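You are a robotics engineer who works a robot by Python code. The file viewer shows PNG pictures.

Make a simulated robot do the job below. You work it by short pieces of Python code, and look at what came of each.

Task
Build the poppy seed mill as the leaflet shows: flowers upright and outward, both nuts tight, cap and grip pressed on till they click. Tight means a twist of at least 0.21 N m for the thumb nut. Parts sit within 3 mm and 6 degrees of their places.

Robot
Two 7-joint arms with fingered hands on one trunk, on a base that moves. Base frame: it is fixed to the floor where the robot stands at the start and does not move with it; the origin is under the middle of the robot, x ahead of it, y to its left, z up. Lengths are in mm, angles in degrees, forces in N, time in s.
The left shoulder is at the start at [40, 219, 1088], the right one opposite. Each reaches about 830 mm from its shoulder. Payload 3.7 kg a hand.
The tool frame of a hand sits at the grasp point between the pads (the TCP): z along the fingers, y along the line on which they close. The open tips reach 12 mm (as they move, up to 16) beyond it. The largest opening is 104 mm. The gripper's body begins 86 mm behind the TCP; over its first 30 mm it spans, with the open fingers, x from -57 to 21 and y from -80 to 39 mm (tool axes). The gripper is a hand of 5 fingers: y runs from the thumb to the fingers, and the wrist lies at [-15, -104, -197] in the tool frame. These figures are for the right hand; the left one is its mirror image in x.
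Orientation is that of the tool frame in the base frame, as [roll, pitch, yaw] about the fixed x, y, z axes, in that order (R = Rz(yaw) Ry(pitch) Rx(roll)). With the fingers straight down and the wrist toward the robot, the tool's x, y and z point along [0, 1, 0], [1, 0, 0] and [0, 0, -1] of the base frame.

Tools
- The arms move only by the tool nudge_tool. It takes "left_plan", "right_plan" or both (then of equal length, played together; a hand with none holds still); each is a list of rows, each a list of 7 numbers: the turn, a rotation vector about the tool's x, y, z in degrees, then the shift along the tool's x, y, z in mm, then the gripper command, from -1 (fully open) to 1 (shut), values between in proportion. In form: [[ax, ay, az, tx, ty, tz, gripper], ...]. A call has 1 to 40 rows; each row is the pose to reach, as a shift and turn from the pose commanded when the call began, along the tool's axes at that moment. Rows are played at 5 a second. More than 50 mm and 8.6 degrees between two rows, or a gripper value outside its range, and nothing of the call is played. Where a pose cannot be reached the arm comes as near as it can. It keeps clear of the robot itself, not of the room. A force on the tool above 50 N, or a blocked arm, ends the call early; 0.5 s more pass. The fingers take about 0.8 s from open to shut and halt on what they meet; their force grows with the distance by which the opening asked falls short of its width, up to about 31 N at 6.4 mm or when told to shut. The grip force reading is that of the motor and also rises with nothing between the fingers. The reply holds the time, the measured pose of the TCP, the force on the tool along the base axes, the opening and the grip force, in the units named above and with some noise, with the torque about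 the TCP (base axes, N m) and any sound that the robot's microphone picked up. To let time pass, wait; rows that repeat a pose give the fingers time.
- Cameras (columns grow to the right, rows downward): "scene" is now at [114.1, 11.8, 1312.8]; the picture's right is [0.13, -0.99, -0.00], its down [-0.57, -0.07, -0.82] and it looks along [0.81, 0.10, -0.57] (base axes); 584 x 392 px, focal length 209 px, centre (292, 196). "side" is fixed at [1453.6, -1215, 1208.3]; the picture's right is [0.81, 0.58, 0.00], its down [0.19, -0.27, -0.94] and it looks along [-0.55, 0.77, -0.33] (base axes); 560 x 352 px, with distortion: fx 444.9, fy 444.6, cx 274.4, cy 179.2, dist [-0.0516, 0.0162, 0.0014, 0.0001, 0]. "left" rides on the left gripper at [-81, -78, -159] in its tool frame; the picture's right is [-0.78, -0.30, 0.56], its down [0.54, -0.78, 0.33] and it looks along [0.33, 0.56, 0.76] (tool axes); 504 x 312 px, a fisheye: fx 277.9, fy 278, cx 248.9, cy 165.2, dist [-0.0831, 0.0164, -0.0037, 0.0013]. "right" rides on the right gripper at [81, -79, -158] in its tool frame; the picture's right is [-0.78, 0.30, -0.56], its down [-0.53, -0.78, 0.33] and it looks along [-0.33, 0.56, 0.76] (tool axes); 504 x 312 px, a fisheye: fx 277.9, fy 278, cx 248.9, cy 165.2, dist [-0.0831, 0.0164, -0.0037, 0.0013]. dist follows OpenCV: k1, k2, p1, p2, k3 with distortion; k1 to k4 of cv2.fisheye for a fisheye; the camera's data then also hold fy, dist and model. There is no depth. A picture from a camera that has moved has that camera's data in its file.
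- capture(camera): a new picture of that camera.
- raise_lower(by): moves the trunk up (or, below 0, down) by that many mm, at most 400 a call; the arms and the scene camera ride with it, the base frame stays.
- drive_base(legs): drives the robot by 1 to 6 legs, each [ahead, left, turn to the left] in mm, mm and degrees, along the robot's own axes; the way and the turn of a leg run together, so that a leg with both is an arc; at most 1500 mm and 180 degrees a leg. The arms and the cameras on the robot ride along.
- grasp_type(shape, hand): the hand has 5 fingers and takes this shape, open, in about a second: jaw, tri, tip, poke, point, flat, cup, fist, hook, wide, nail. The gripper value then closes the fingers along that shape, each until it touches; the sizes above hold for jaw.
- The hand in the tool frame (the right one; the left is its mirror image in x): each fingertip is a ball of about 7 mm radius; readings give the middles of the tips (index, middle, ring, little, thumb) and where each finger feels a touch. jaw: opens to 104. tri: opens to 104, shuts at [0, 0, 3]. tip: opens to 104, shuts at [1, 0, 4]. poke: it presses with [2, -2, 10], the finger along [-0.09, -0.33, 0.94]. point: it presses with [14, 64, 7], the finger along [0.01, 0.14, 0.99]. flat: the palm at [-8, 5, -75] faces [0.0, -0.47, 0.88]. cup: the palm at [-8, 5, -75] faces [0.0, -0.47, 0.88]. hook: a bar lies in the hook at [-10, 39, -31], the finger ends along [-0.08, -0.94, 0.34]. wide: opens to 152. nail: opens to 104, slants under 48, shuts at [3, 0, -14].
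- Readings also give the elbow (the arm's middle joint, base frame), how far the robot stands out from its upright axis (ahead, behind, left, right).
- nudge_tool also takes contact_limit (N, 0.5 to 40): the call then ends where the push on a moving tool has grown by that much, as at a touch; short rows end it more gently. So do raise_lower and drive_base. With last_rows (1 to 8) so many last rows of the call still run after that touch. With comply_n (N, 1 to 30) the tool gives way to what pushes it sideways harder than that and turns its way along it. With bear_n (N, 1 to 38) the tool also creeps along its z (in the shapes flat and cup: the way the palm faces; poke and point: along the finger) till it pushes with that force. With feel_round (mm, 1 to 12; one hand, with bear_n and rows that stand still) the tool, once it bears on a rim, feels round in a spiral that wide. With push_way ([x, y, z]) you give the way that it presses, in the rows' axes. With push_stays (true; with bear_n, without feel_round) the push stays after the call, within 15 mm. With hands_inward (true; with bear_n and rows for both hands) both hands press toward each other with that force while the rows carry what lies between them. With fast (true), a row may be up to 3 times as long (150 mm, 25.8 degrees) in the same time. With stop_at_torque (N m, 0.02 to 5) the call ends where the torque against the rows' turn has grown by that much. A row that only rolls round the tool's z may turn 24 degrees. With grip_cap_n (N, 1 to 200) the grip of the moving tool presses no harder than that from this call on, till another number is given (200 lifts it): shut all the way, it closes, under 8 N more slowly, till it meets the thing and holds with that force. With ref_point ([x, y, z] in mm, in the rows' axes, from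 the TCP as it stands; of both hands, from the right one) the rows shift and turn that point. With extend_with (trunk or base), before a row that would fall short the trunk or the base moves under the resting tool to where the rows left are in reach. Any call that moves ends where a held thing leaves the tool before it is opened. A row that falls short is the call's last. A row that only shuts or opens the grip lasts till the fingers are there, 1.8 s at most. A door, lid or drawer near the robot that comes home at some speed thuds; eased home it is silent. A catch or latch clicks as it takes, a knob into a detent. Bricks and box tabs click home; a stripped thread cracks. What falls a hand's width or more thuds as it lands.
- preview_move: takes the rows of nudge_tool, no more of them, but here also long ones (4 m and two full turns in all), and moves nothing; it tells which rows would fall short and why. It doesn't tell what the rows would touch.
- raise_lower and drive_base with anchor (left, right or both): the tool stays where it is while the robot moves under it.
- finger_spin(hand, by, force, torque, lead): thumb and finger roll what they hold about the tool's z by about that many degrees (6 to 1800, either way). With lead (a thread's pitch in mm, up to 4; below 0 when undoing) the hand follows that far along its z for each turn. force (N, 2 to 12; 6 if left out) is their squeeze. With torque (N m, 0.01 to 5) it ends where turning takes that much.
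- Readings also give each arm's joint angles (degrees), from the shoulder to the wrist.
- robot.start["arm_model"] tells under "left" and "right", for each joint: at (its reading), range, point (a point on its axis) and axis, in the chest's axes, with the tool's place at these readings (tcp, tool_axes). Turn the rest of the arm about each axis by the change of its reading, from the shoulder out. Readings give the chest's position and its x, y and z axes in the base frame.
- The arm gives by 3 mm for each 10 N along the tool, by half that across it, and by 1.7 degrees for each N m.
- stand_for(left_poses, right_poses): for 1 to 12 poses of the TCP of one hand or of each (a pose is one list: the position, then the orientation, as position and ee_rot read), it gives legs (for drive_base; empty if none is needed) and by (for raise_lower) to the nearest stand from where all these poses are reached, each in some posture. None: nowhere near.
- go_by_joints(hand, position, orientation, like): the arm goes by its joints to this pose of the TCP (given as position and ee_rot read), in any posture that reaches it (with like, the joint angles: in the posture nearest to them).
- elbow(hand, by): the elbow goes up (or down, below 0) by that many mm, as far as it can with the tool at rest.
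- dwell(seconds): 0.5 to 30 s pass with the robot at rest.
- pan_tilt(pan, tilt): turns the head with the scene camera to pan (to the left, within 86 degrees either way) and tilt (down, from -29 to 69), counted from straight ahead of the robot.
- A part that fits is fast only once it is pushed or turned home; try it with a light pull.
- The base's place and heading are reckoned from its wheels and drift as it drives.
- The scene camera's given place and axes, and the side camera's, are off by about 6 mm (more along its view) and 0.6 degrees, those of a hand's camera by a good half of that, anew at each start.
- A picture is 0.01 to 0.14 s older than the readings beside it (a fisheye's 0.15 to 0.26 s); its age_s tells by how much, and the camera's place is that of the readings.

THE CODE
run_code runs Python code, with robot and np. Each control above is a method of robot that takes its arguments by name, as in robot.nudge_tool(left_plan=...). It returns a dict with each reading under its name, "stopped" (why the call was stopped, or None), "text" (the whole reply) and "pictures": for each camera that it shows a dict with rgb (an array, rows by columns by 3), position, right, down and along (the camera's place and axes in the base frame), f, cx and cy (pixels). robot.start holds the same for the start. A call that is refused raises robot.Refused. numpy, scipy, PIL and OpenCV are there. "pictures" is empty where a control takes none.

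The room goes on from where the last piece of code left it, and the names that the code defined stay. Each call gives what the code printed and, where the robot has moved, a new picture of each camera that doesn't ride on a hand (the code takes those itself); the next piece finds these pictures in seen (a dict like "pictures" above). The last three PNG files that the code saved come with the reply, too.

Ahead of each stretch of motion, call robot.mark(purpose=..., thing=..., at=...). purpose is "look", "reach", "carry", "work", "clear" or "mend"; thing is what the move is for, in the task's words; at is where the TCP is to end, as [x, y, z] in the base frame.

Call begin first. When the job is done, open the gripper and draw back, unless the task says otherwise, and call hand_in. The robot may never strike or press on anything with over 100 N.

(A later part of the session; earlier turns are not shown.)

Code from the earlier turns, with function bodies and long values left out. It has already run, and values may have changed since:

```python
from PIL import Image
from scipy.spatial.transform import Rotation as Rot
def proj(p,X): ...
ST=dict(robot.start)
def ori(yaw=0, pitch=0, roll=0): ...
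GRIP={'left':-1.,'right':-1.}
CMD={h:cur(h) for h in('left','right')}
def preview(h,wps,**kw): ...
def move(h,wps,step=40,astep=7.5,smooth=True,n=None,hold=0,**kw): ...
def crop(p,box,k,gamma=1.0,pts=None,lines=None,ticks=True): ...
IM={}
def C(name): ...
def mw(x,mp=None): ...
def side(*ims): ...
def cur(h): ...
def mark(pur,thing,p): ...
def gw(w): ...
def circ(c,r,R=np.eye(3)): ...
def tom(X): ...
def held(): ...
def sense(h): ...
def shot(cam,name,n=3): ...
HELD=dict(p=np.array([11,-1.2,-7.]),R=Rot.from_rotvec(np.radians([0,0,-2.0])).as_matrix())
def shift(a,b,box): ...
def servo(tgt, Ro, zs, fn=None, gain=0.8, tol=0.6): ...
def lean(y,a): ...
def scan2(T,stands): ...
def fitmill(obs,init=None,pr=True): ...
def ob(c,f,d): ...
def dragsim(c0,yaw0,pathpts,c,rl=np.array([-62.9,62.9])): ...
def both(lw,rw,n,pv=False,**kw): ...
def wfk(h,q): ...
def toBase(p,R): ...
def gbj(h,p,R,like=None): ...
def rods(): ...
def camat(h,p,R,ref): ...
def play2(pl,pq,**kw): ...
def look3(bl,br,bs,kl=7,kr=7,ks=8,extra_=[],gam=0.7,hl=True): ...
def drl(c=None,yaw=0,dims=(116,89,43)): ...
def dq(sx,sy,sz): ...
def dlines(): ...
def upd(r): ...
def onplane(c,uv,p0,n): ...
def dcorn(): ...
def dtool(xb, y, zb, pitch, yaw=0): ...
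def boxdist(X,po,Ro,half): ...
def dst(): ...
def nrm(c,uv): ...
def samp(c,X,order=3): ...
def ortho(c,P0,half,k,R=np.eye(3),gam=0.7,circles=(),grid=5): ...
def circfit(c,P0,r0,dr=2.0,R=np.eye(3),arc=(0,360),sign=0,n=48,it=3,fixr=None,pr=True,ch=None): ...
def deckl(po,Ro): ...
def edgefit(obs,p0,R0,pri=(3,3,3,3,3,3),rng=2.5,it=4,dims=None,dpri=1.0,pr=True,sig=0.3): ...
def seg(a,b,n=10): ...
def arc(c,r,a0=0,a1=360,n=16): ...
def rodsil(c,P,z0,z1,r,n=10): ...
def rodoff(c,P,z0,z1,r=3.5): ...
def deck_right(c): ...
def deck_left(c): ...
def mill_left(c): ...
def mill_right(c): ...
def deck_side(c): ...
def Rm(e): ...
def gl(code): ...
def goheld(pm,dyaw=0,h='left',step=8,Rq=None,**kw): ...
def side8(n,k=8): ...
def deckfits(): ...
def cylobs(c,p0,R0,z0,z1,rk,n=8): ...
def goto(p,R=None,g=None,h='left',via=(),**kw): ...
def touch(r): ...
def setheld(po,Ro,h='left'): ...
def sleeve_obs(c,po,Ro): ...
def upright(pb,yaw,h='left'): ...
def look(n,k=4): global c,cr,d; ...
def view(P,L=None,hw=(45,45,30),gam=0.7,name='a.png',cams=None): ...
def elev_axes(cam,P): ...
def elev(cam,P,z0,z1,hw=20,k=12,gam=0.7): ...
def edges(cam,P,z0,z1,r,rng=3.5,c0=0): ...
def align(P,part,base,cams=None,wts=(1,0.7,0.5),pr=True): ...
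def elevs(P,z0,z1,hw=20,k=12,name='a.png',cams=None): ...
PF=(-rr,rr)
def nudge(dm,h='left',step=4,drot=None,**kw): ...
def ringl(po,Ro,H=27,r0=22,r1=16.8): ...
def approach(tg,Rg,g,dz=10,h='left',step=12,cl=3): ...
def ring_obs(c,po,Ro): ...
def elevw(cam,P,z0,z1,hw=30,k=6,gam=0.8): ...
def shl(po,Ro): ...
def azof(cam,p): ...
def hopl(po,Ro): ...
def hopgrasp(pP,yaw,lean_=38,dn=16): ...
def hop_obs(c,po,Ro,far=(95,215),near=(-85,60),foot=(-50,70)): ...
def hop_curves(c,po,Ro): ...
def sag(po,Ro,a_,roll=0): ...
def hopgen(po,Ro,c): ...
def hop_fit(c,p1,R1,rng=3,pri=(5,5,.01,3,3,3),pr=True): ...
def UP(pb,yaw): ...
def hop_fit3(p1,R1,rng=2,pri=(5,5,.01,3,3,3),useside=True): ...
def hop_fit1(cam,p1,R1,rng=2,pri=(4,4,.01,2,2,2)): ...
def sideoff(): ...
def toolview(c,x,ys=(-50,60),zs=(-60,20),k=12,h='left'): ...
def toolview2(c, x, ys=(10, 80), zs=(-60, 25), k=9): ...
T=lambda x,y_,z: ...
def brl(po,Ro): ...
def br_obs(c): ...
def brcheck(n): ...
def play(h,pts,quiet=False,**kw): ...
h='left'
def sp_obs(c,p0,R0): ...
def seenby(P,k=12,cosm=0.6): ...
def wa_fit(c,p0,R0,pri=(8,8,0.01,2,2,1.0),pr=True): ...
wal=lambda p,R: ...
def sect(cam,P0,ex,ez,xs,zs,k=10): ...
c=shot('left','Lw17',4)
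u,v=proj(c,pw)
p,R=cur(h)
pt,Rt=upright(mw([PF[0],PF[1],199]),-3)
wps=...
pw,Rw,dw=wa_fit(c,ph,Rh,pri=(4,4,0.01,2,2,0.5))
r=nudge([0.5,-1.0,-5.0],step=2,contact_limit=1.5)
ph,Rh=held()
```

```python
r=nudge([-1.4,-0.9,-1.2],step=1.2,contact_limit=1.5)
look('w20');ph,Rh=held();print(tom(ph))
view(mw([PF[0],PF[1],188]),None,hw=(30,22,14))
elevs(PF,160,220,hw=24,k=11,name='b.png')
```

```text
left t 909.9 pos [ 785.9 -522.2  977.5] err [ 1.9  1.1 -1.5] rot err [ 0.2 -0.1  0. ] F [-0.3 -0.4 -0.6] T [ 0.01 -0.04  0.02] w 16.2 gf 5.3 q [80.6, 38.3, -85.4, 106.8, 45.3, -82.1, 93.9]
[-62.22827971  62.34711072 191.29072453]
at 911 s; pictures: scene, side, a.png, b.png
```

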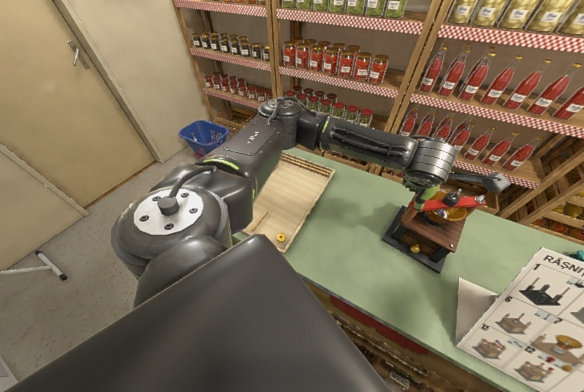

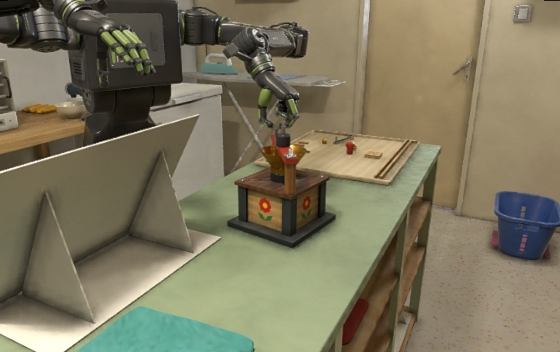

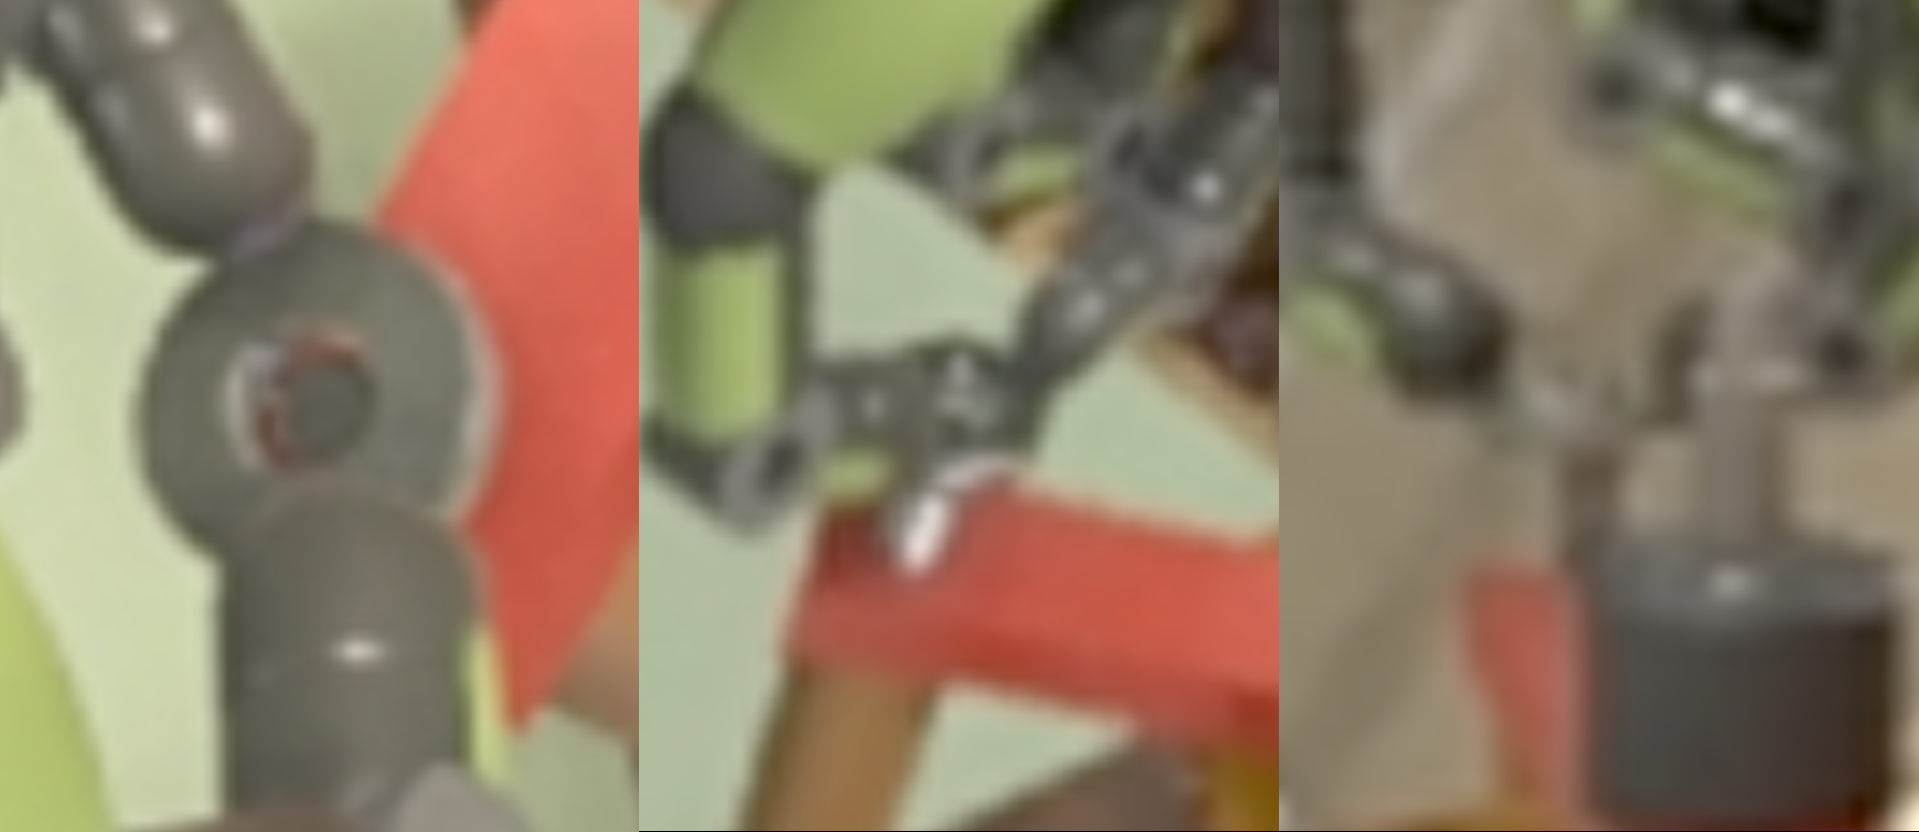

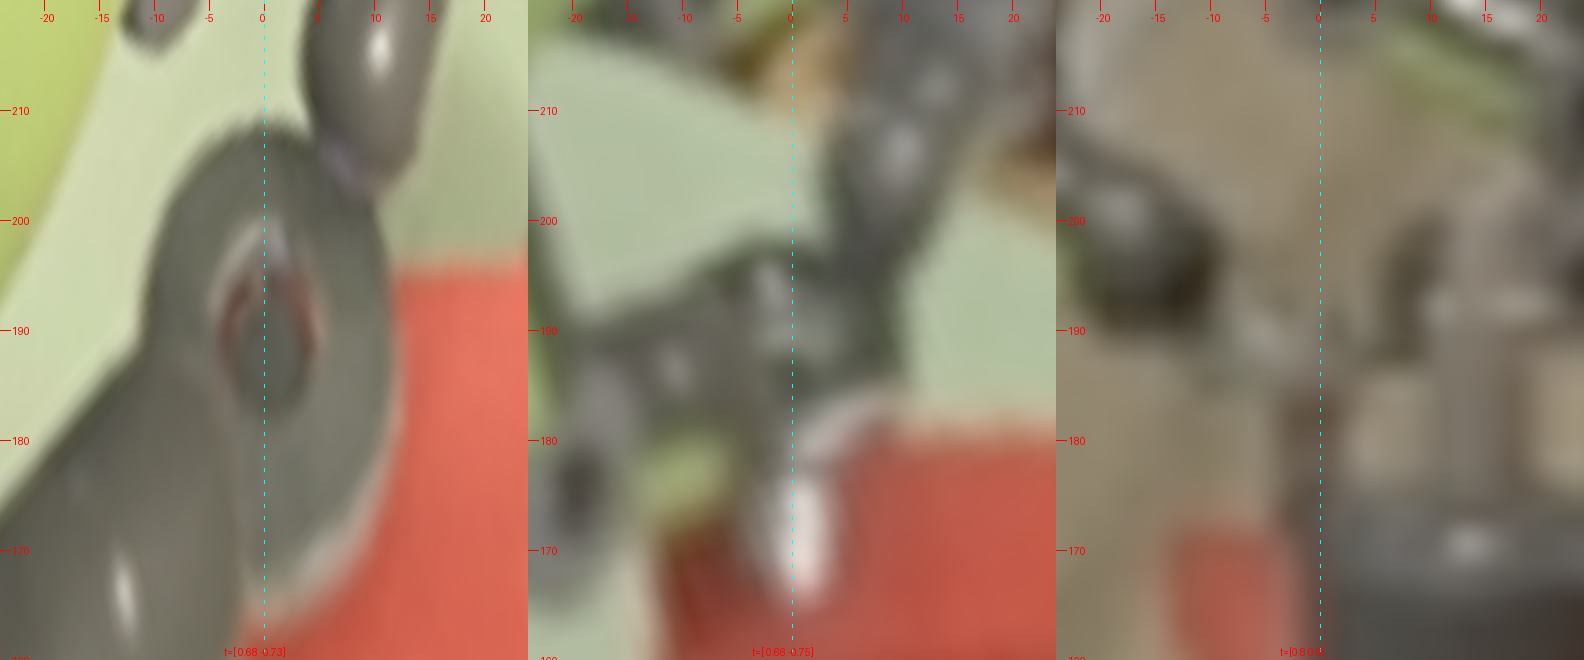

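```python
r=nudge([0,0,-18.0],step=2,contact_limit=2)
look('w21');ph,Rh=held();print(tom(ph));touch(r)
view(mw([PF[0],PF[1],178]),None,hw=(35,25,16))
```

```text
left t 915.8 pos [ 788.  -523.9  960.4] err [ 3.9 -0.5 -0.6] rot err [ 0.2  0.  -0.1] F [-0.4 -0.   0.4] T [ 0.04 -0.01  0.  ] w 16.1 gf 4.8 q [78.7, 38.1, -86.1, 106.0, 43.2, -80.6, 94.3]
  | stopped in row 9 (left hand): the force on the tool changed by as much as was asked; the commanded pose now lies on the row's line, as far along as the tool got
[-59.80212189  61.24576274 174.16411188]
['left_touch: [[0.1, 9.9, -8.6], -, -, -, [0.2, -11.7, -7.8]]'] [[-4.9, 15.1, -13.0], [9.5, -2.8, -58.5], [-2.8, -16.2, -14.4]]
at 917 s; pictures: scene, side, a.png
```

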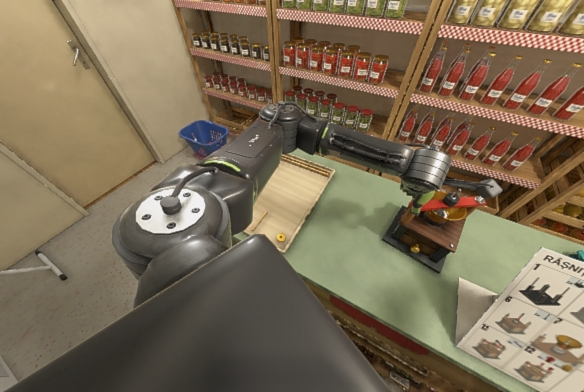

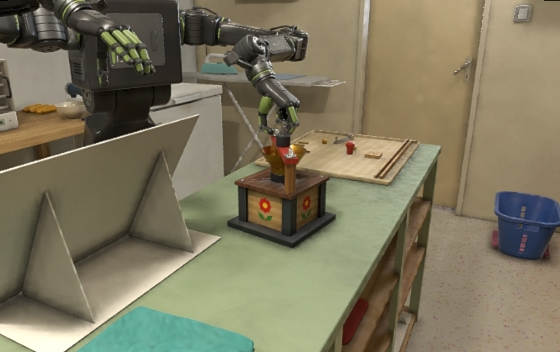

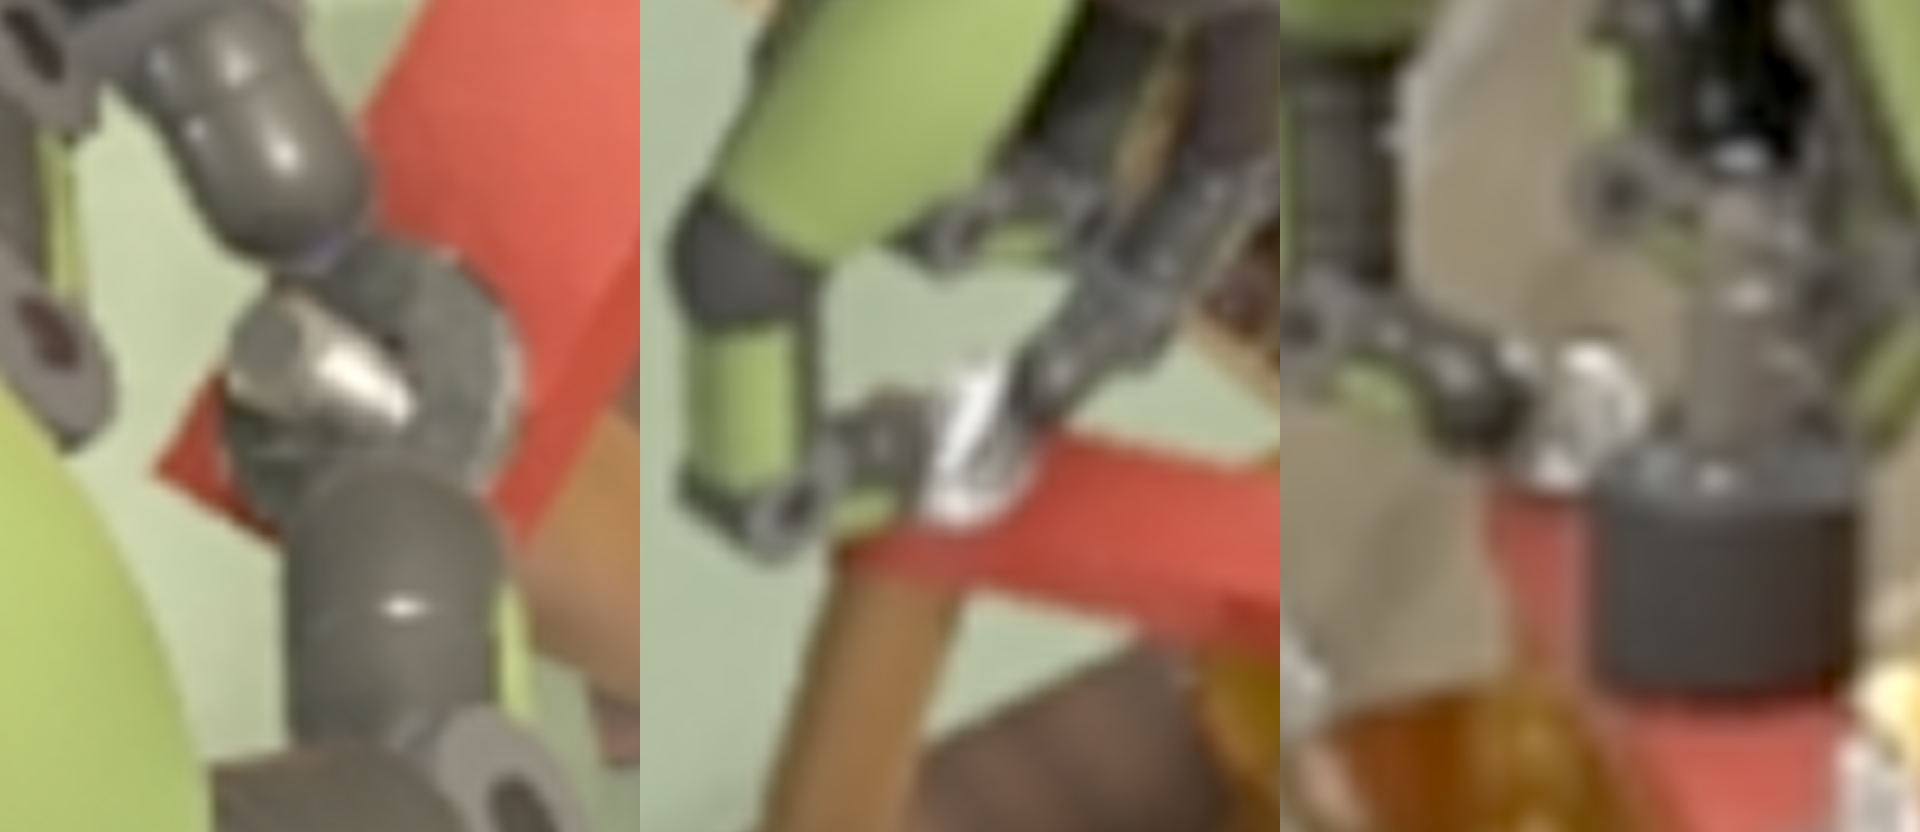

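```python
p,R=CMD[h]
mark('clear','washer',p+[0,0,35])
r=move(h,[(p+[0,0,0.5],R,gw(34))],n=3,quiet=True)
r=move(h,[(p+[0,0,35],R,gw(34))],step=10)
look('w22')
view(mw([PF[0],PF[1],178]),None,hw=(35,25,16),name='b.png')
ims=[]
for n,P in (('Lp1',[802,75.3,795]),('Lp0',[802,75.3,795]),('Lr0',[802,75.3,795]),('Ld1',[802,75.3,795]),('Ls0',[605,-196.6,795])):
    cc=C(n);u,v=proj(cc,np.array(P));w=6500/np.linalg.norm(cc['position']-P);print(n,(cc['position']-P).round())
    ims.append(crop(cc,(u-w,v-w,u+w,v+w),195/w,0.8))
side(*ims).save('a.png')
print([k for k in IM if k[0] in 'SR'][:60])
```

```text
left t 920.1 pos [ 785.7 -523.6  995.3] err [ 1.6 -0.2 -0.7] rot err [ 0.1 -0.2  0.1] F [ 0.1 -0.   0.1] T [0.02 0.02 0.01] w 34.3 gf 0.1 q [81.7, 38.3, -83.4, 106.9, 47.0, -83.9, 92.4]
Lp1 [-57. -61. 107.]
Lp0 [-81. -80. 144.]
Lr0 [-190.    1.  226.]
Ld1 [-273.   47.  110.]
Ls0 [-78.  88. 255.]
['S0', 'R0', 'S1', 'R1', 'R2', 'R3', 'R4', 'S2', 'R5', 'R6', 'Rk0', 'Sk0', 'Rk3', 'Sk3', 'Rk4', 'Rk5', 'Rk6', 'Sk7', 'Rk8', 'Sk8', 'Rk9', 'Rk10', 'Rk11', 'Rk12', 'Rk13', 'Rk14', 'Sd0', 'Rk15', 'Rd16', 'Rd17', 'Rd18', 'Rd19', 'Rd20', 'Rd21', 'Rd22', 'Rd23', 'Rd24', 'Sd24', 'Rd25', 'Sd25', 'Rd26', 'Sd26', 'Re0', 'Se0', 'Re4', 'Se4', 'Re5', 'Re6', 'Re7', 'Rs0', 'Rs2', 'Rs3', 'Rs4', 'Rs5', 'Rs6', 'Rs10', 'Rs11', 'Rs12', 'Rr0', 'Rr2']
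at 921 s; pictures: scene, side, b.png, a.png
```

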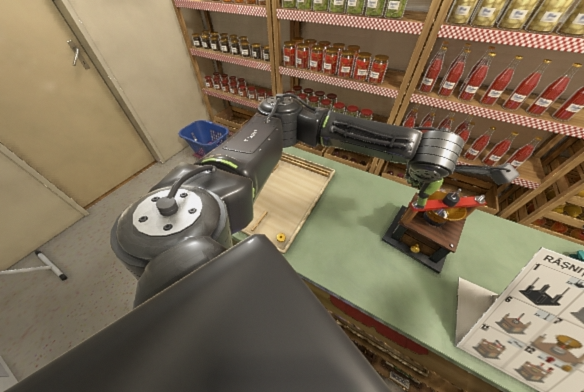

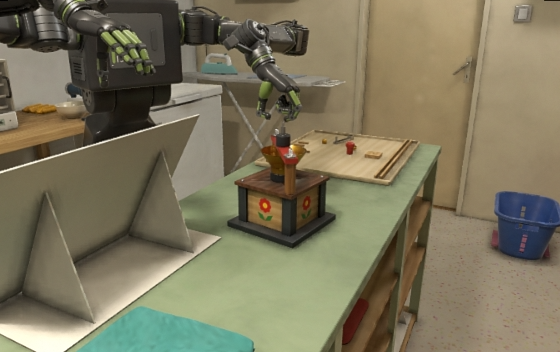

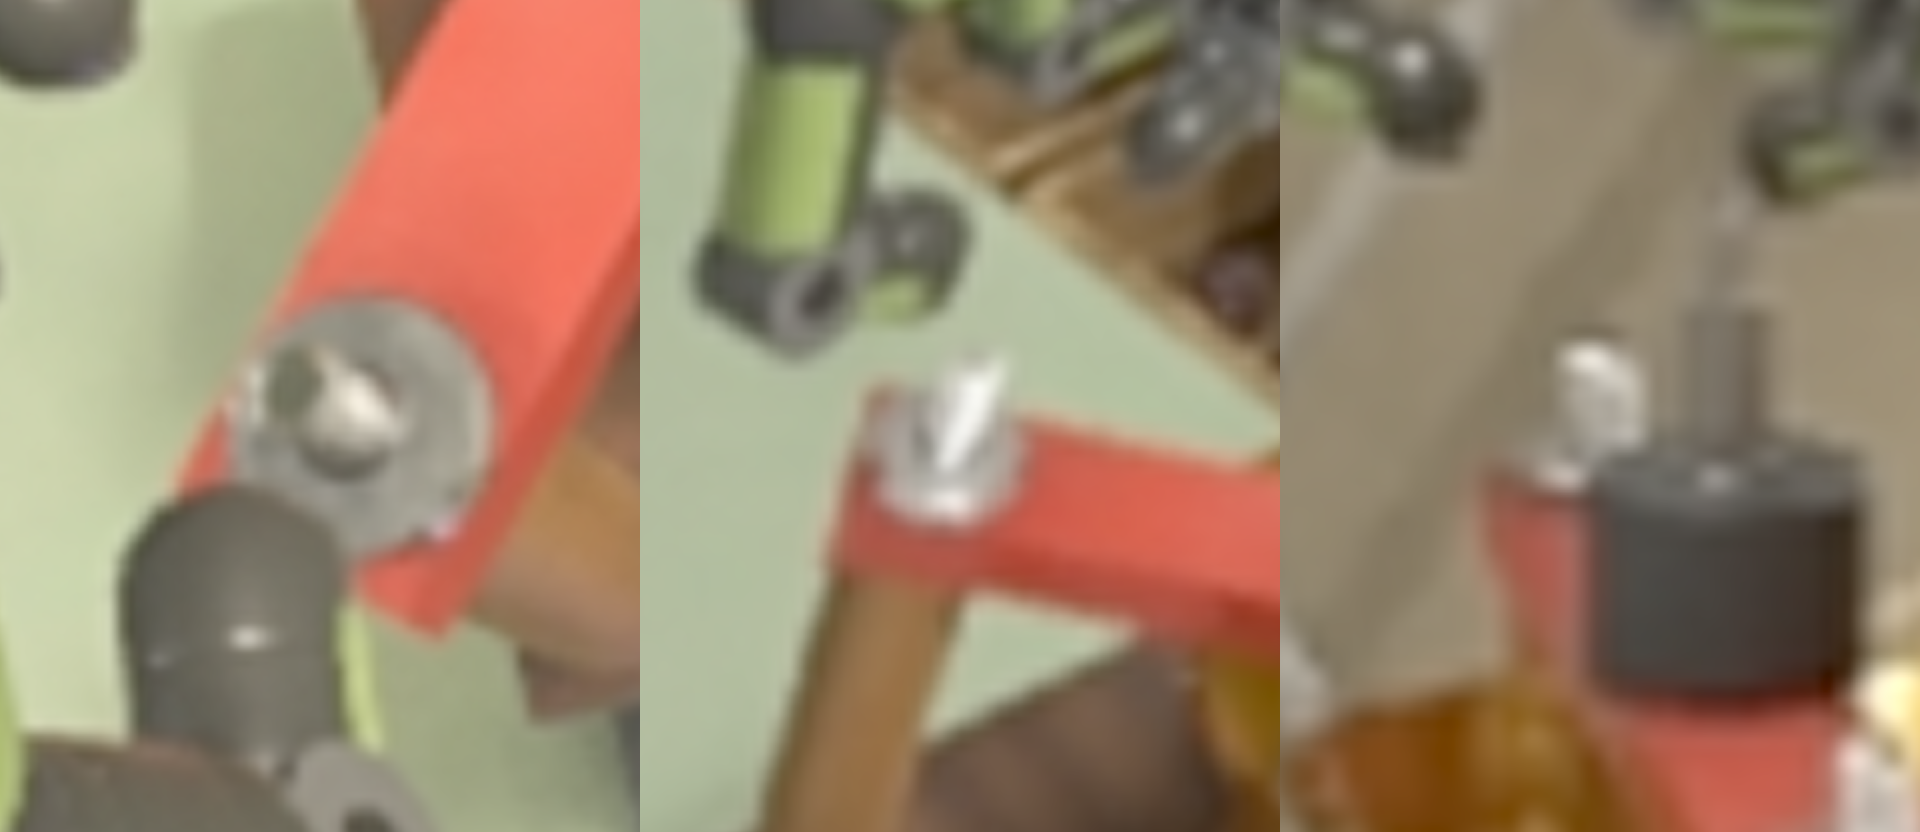

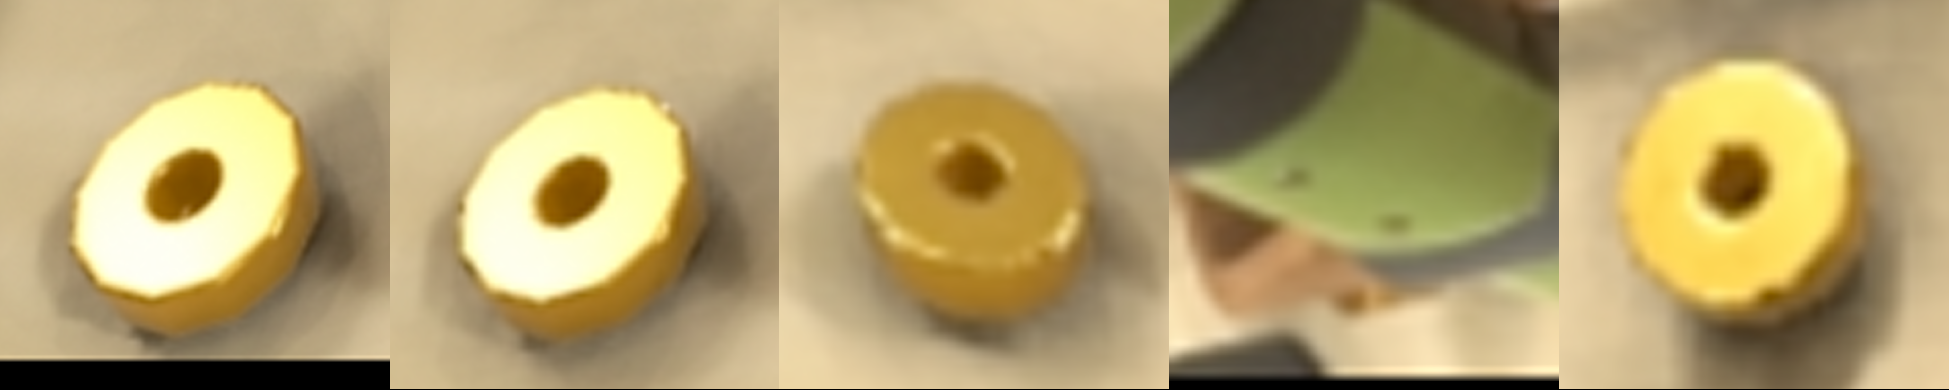

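```python
print([(n,C(n)['position'].round().tolist()) for n in ('R1','R2','R3','R4','R5','R6')])
ims=[]
for n in ('R2','R3','R4'):
    ims.append(Image.fromarray(np.asarray(C(n)['rgb']).astype(np.uint8)))
side(*ims).save('a.png')
cs=shot('scene','Sw22',6)
ims=[]
for cc,P in ((cs,[605,-196.6,795]),(cs,[802,75.3,795]),(C('Lw22'),[605,-196.6,795])):
    u,v=proj(cc,np.array(P,float));ims.append(crop(cc,(u-12,v-12,u+12,v+12),20,0.8))
side(*ims[:2]).save('b.png')
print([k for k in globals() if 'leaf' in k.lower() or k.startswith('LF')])
```

```text
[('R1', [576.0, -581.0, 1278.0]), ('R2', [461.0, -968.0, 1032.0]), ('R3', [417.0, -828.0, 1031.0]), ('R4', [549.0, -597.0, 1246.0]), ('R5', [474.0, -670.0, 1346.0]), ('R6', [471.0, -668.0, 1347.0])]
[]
at 924 s; pictures: a.png, b.png
```

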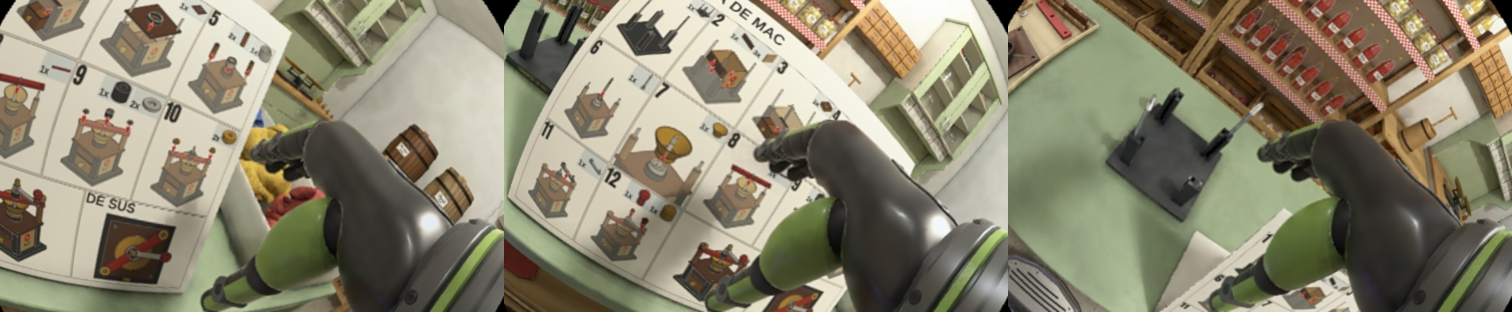

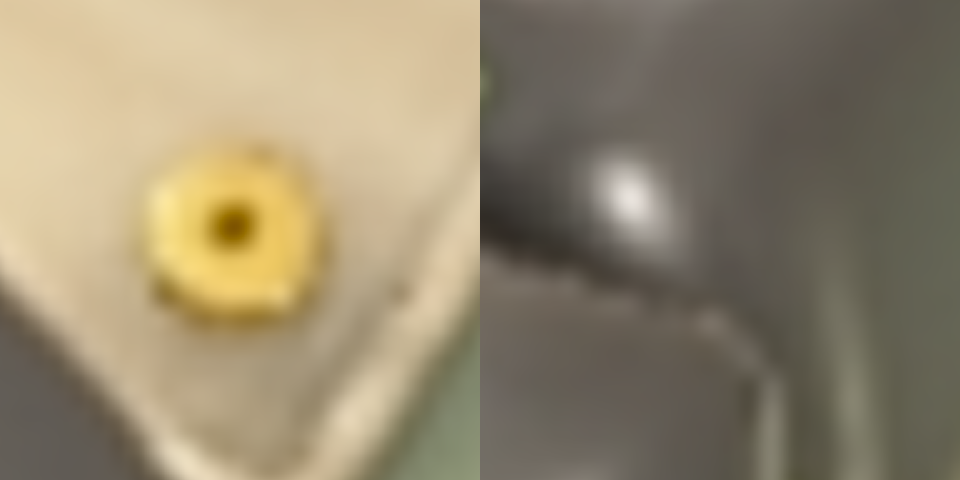

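```python
cc=C('R2');side(crop(cc,(140,100,250,220),8,1.0),crop(cc,(0,165,190,290),5,1.0)).save('a.png')
cc=C('R3');crop(cc,(10,110,250,305),6,1.0).save('b.png')
ims=[]
for n in ('D0','Dw0','Dw9','Dw22','Dp0'):
    if n not in IM: continue
    cc=C(n)
    for P in ([802,75.3,795],[605,-196.6,795]):
        u,v=proj(cc,np.array(P,float));ims.append(crop(cc,(u-10,v-10,u+10,v+10),12,0.8))
side(*ims[:8]).save('c.png')
```

```text
at 924 s; pictures: a.png, b.png, c.png
```

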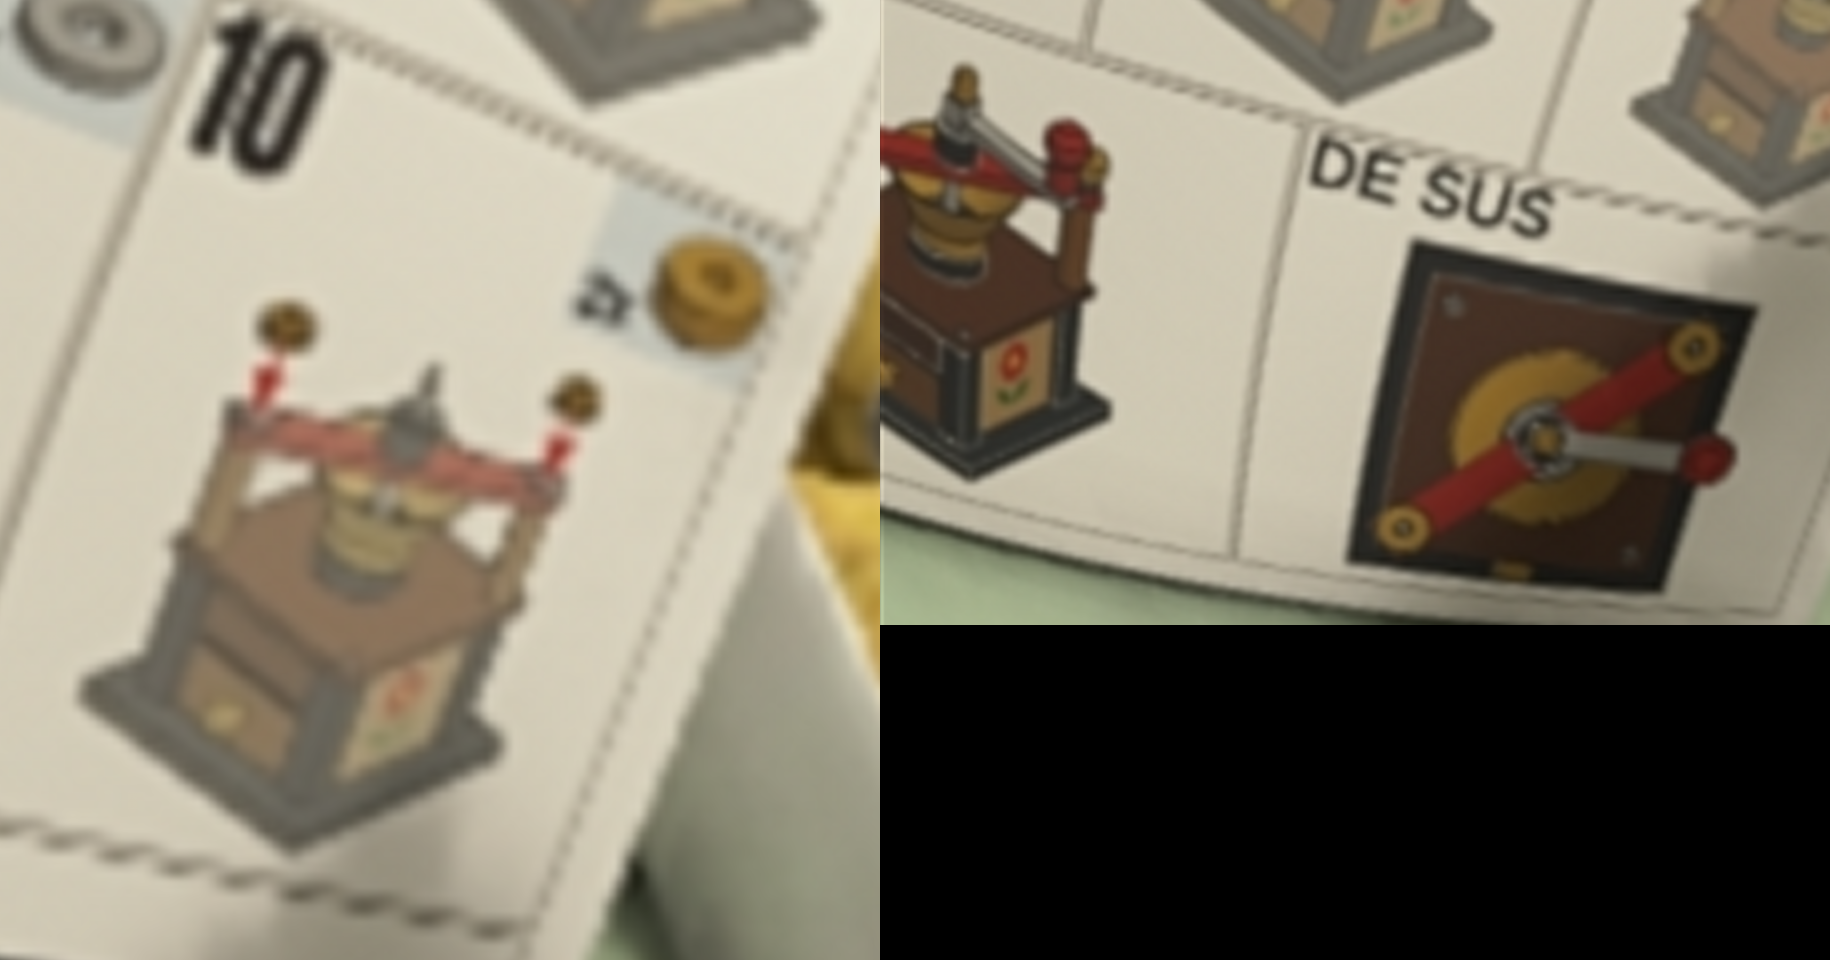

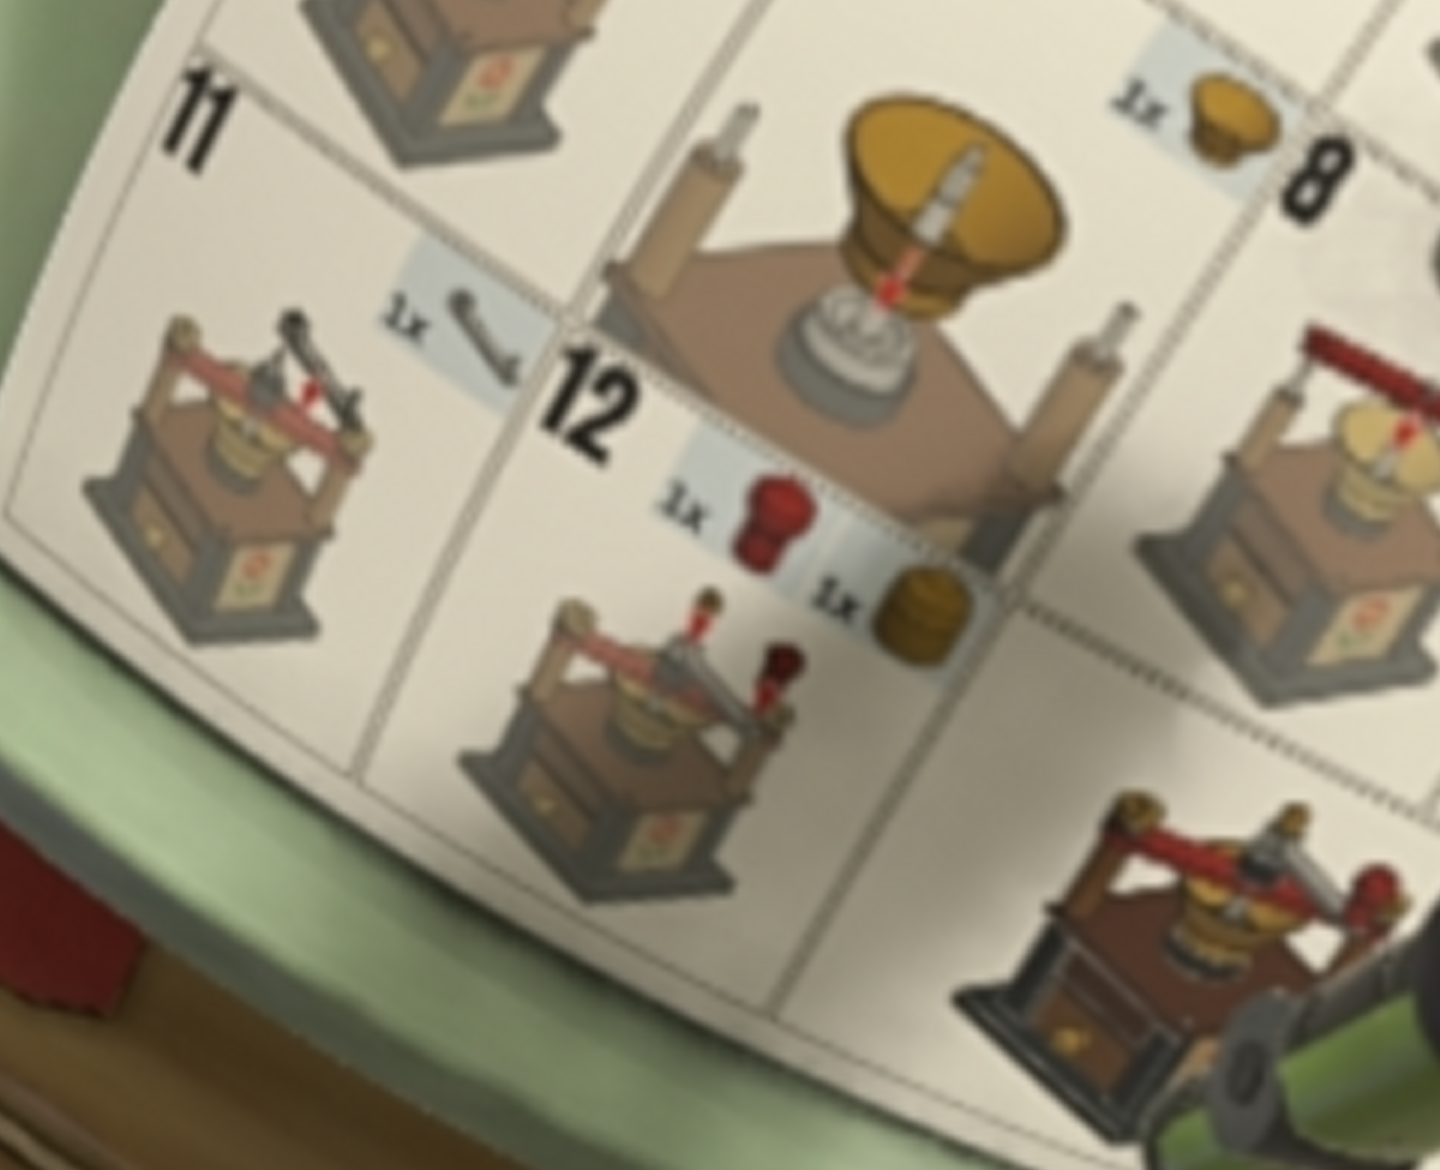

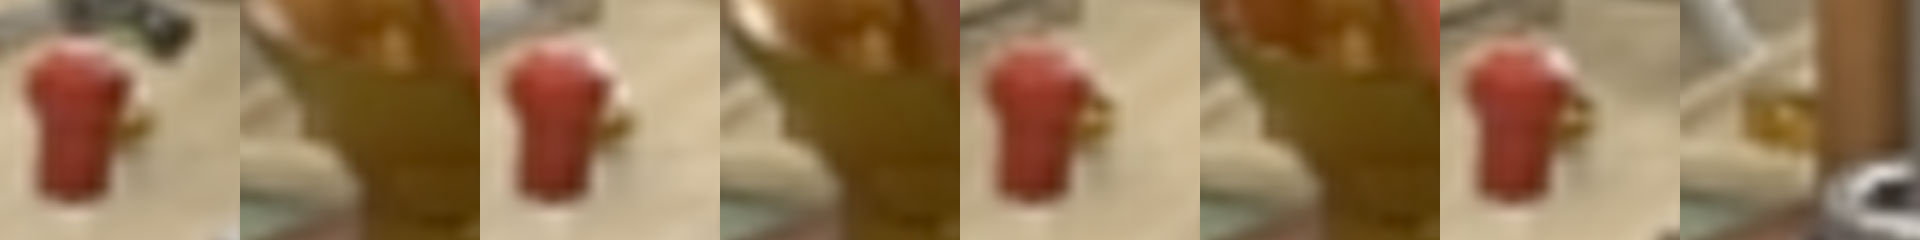

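```python
N2=np.array([802,75.3,801.]);Rg=ori(10)
mark('reach','thumb nut',N2)
r=upd(robot.grasp_type(shape='tip',hand='left'));GRIP[h]=-1;sense(h)
p,R=CMD[h]
wps=[(np.array([790,-440,1005.]),ori(0),gw(90)),(np.array([800,-150,940.]),ori(5),gw(60)),(np.array([802,50,875.]),Rg,gw(44)),(N2+[0,0,35],Rg,gw(42))]
r=move(h,wps,step=35)
c=shot('left','Ln0',4)
p,R=cur(h);ft=np.array(ST['left_fingertips']);print(ft)
Pn,rn=circfit(c,N2,4.4,dr=2.5);Pn2,rn2=circfit(c,Pn,14,dr=2.5)
u,v=proj(c,Pn)
side(crop(c,(u-80,v-80,u+60,v+60),6,0.7,lines=[circ(Pn,14.3)],pts=[p+R@ft[0],p+R@ft[4]]),ortho(c,Pn,22,19)).save('a.png')
```

```text
left t 929.7 pos [804.5  77.6 832.7] err [ 2.5  2.3 -3.3] rot err [-0.2  0.2  0.2] F [ 0.1 -0.2 -0.3] T [0.   0.02 0.02] w 42.1 gf 0.1 q [63.6, 96.9, -104.2, 79.6, 78.2, -16.3, 32.5]
[[  0.2  27.    4.2]
 [  9.4  -4.2 -46.7]
 [ 25.   -7.1 -55.4]
 [ 35.8  -8.  -62.4]
 [ -0.5 -29.9   2.7]]
circle [801.04  72.84 801.  ] r 4.77 rms 0.31
circle [800.79  72.35 801.  ] r 14.14 rms 0.44
at 930 s; pictures: scene, side, a.png
```

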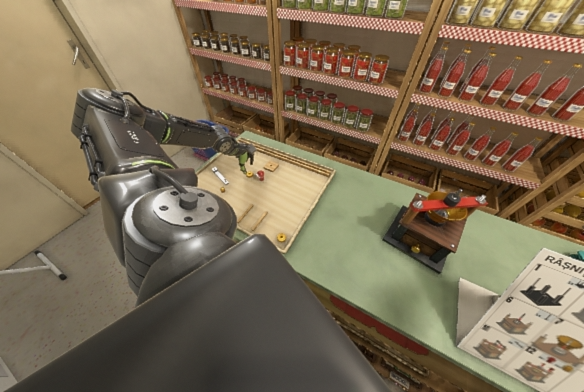

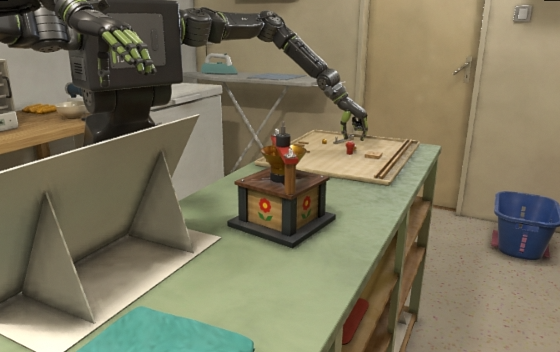

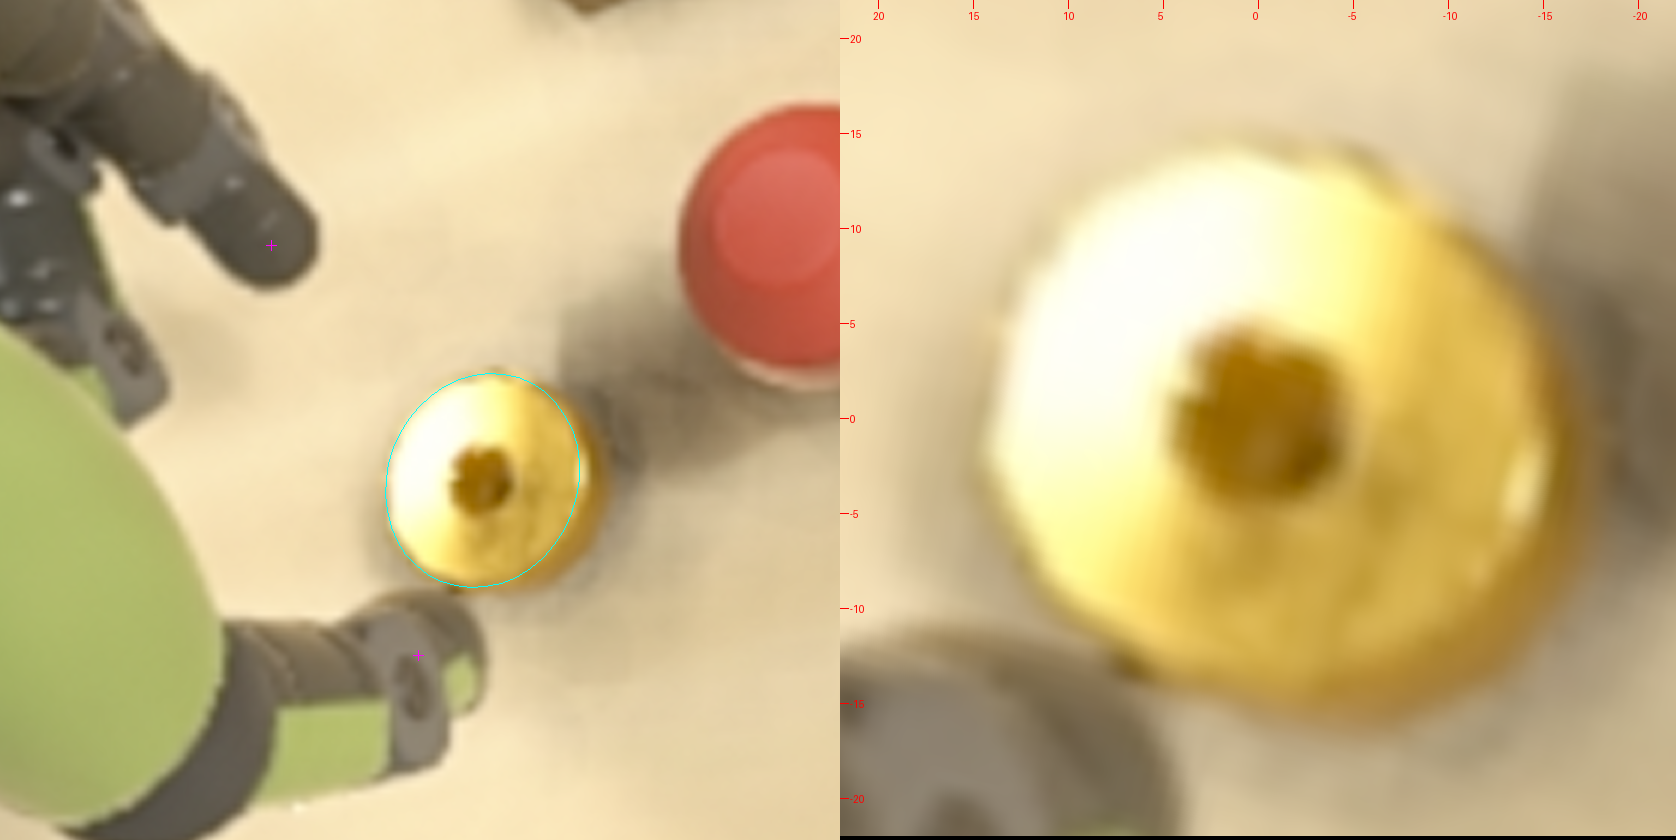

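```python
def nut_obs(c,p0,R0):
    az=np.degrees(np.arctan2(*(R0.T@(c['position']-p0))[[1,0]]))
    return [(c,lambda d:arc([0,0,0],d[0],az+100,az+260,18)),(c,lambda d:arc([0,0,-d[2]],d[0],az-30,az+60,12)),(c,lambda d:arc([0,0,0],d[1],0,360,18))]
for n in ('Ln0','Lp0','Lp1','Lr0'):
    cc=C(n);P,_=circfit(cc,Pn,4.5,dr=2.5,pr=False);P,_=circfit(cc,P,4.5,dr=2,pr=False)
    pn,Rn,dn=edgefit(nut_obs(cc,P,np.eye(3)),P,np.eye(3),pri=(.01,.01,.01,2,2,.01),dims=[14.1,4.5,8],dpri=3,rng=3);print(n,pn,(cc['position']-pn).round())
ims=[]
for n in ('Ln0','Lp0','Lp1','Lr0'):
    cc=C(n);P,_=circfit(cc,Pn,4.5,dr=2.5,pr=False);P,_=circfit(cc,P,4.5,dr=2,pr=False)
    u,v=proj(cc,P);w=5500/np.linalg.norm(cc['position']-P)*1.3
    ims.append(crop(cc,(u-w,v-w,u+w,v+w),240/w,0.8,lines=[circ(P,14.1),circ(P-[0,0,9],14.1),circ(P-[0,0,14],8)]))
side(*ims).save('a.png')
```

```text
edgefit [ 0.    0.   -0.    0.14  0.02  0.  ] dims [13.72  4.8   2.87] sd [0.01 0.01 0.01 0.08 0.1  0.01 0.1  0.07 0.52] mean res [-0.02, -0.03, -0.06]
Ln0 [801.17344024  72.86055968 801.00000067] [-59. -88. 190.]
edgefit [-0.    0.   -0.   -0.04 -0.06 -0.  ] dims [13.95  4.75 10.01] sd [0.01 0.01 0.01 0.07 0.08 0.01 0.09 0.06 0.32] mean res [0.02, 0.17, -0.0]
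Lp0 [799.03469945  73.98550783 800.99999983] [-78. -78. 138.]
edgefit [-0.    0.   -0.   -0.01 -0.03  0.  ] dims [13.79  4.88 11.04] sd [0.01 0.01 0.01 0.05 0.06 0.01 0.07 0.04 0.28] mean res [-0.03, 0.13, 0.02]
Lp1 [799.99698371  73.97180546 801.00000181] [-55. -59. 101.]
edgefit [ 0.   0.   0.  -0.   0.1  0. ] dims [14.49  4.19  9.09] sd [0.01 0.01 0.01 0.15 0.1  0.01 0.15 0.11 0.44] mean res [-0.0, 0.11, 0.01]
Lr0 [800.45260343  75.23947172 801.00000063] [-189.    1.  220.]
at 930 s; pictures: a.png
```

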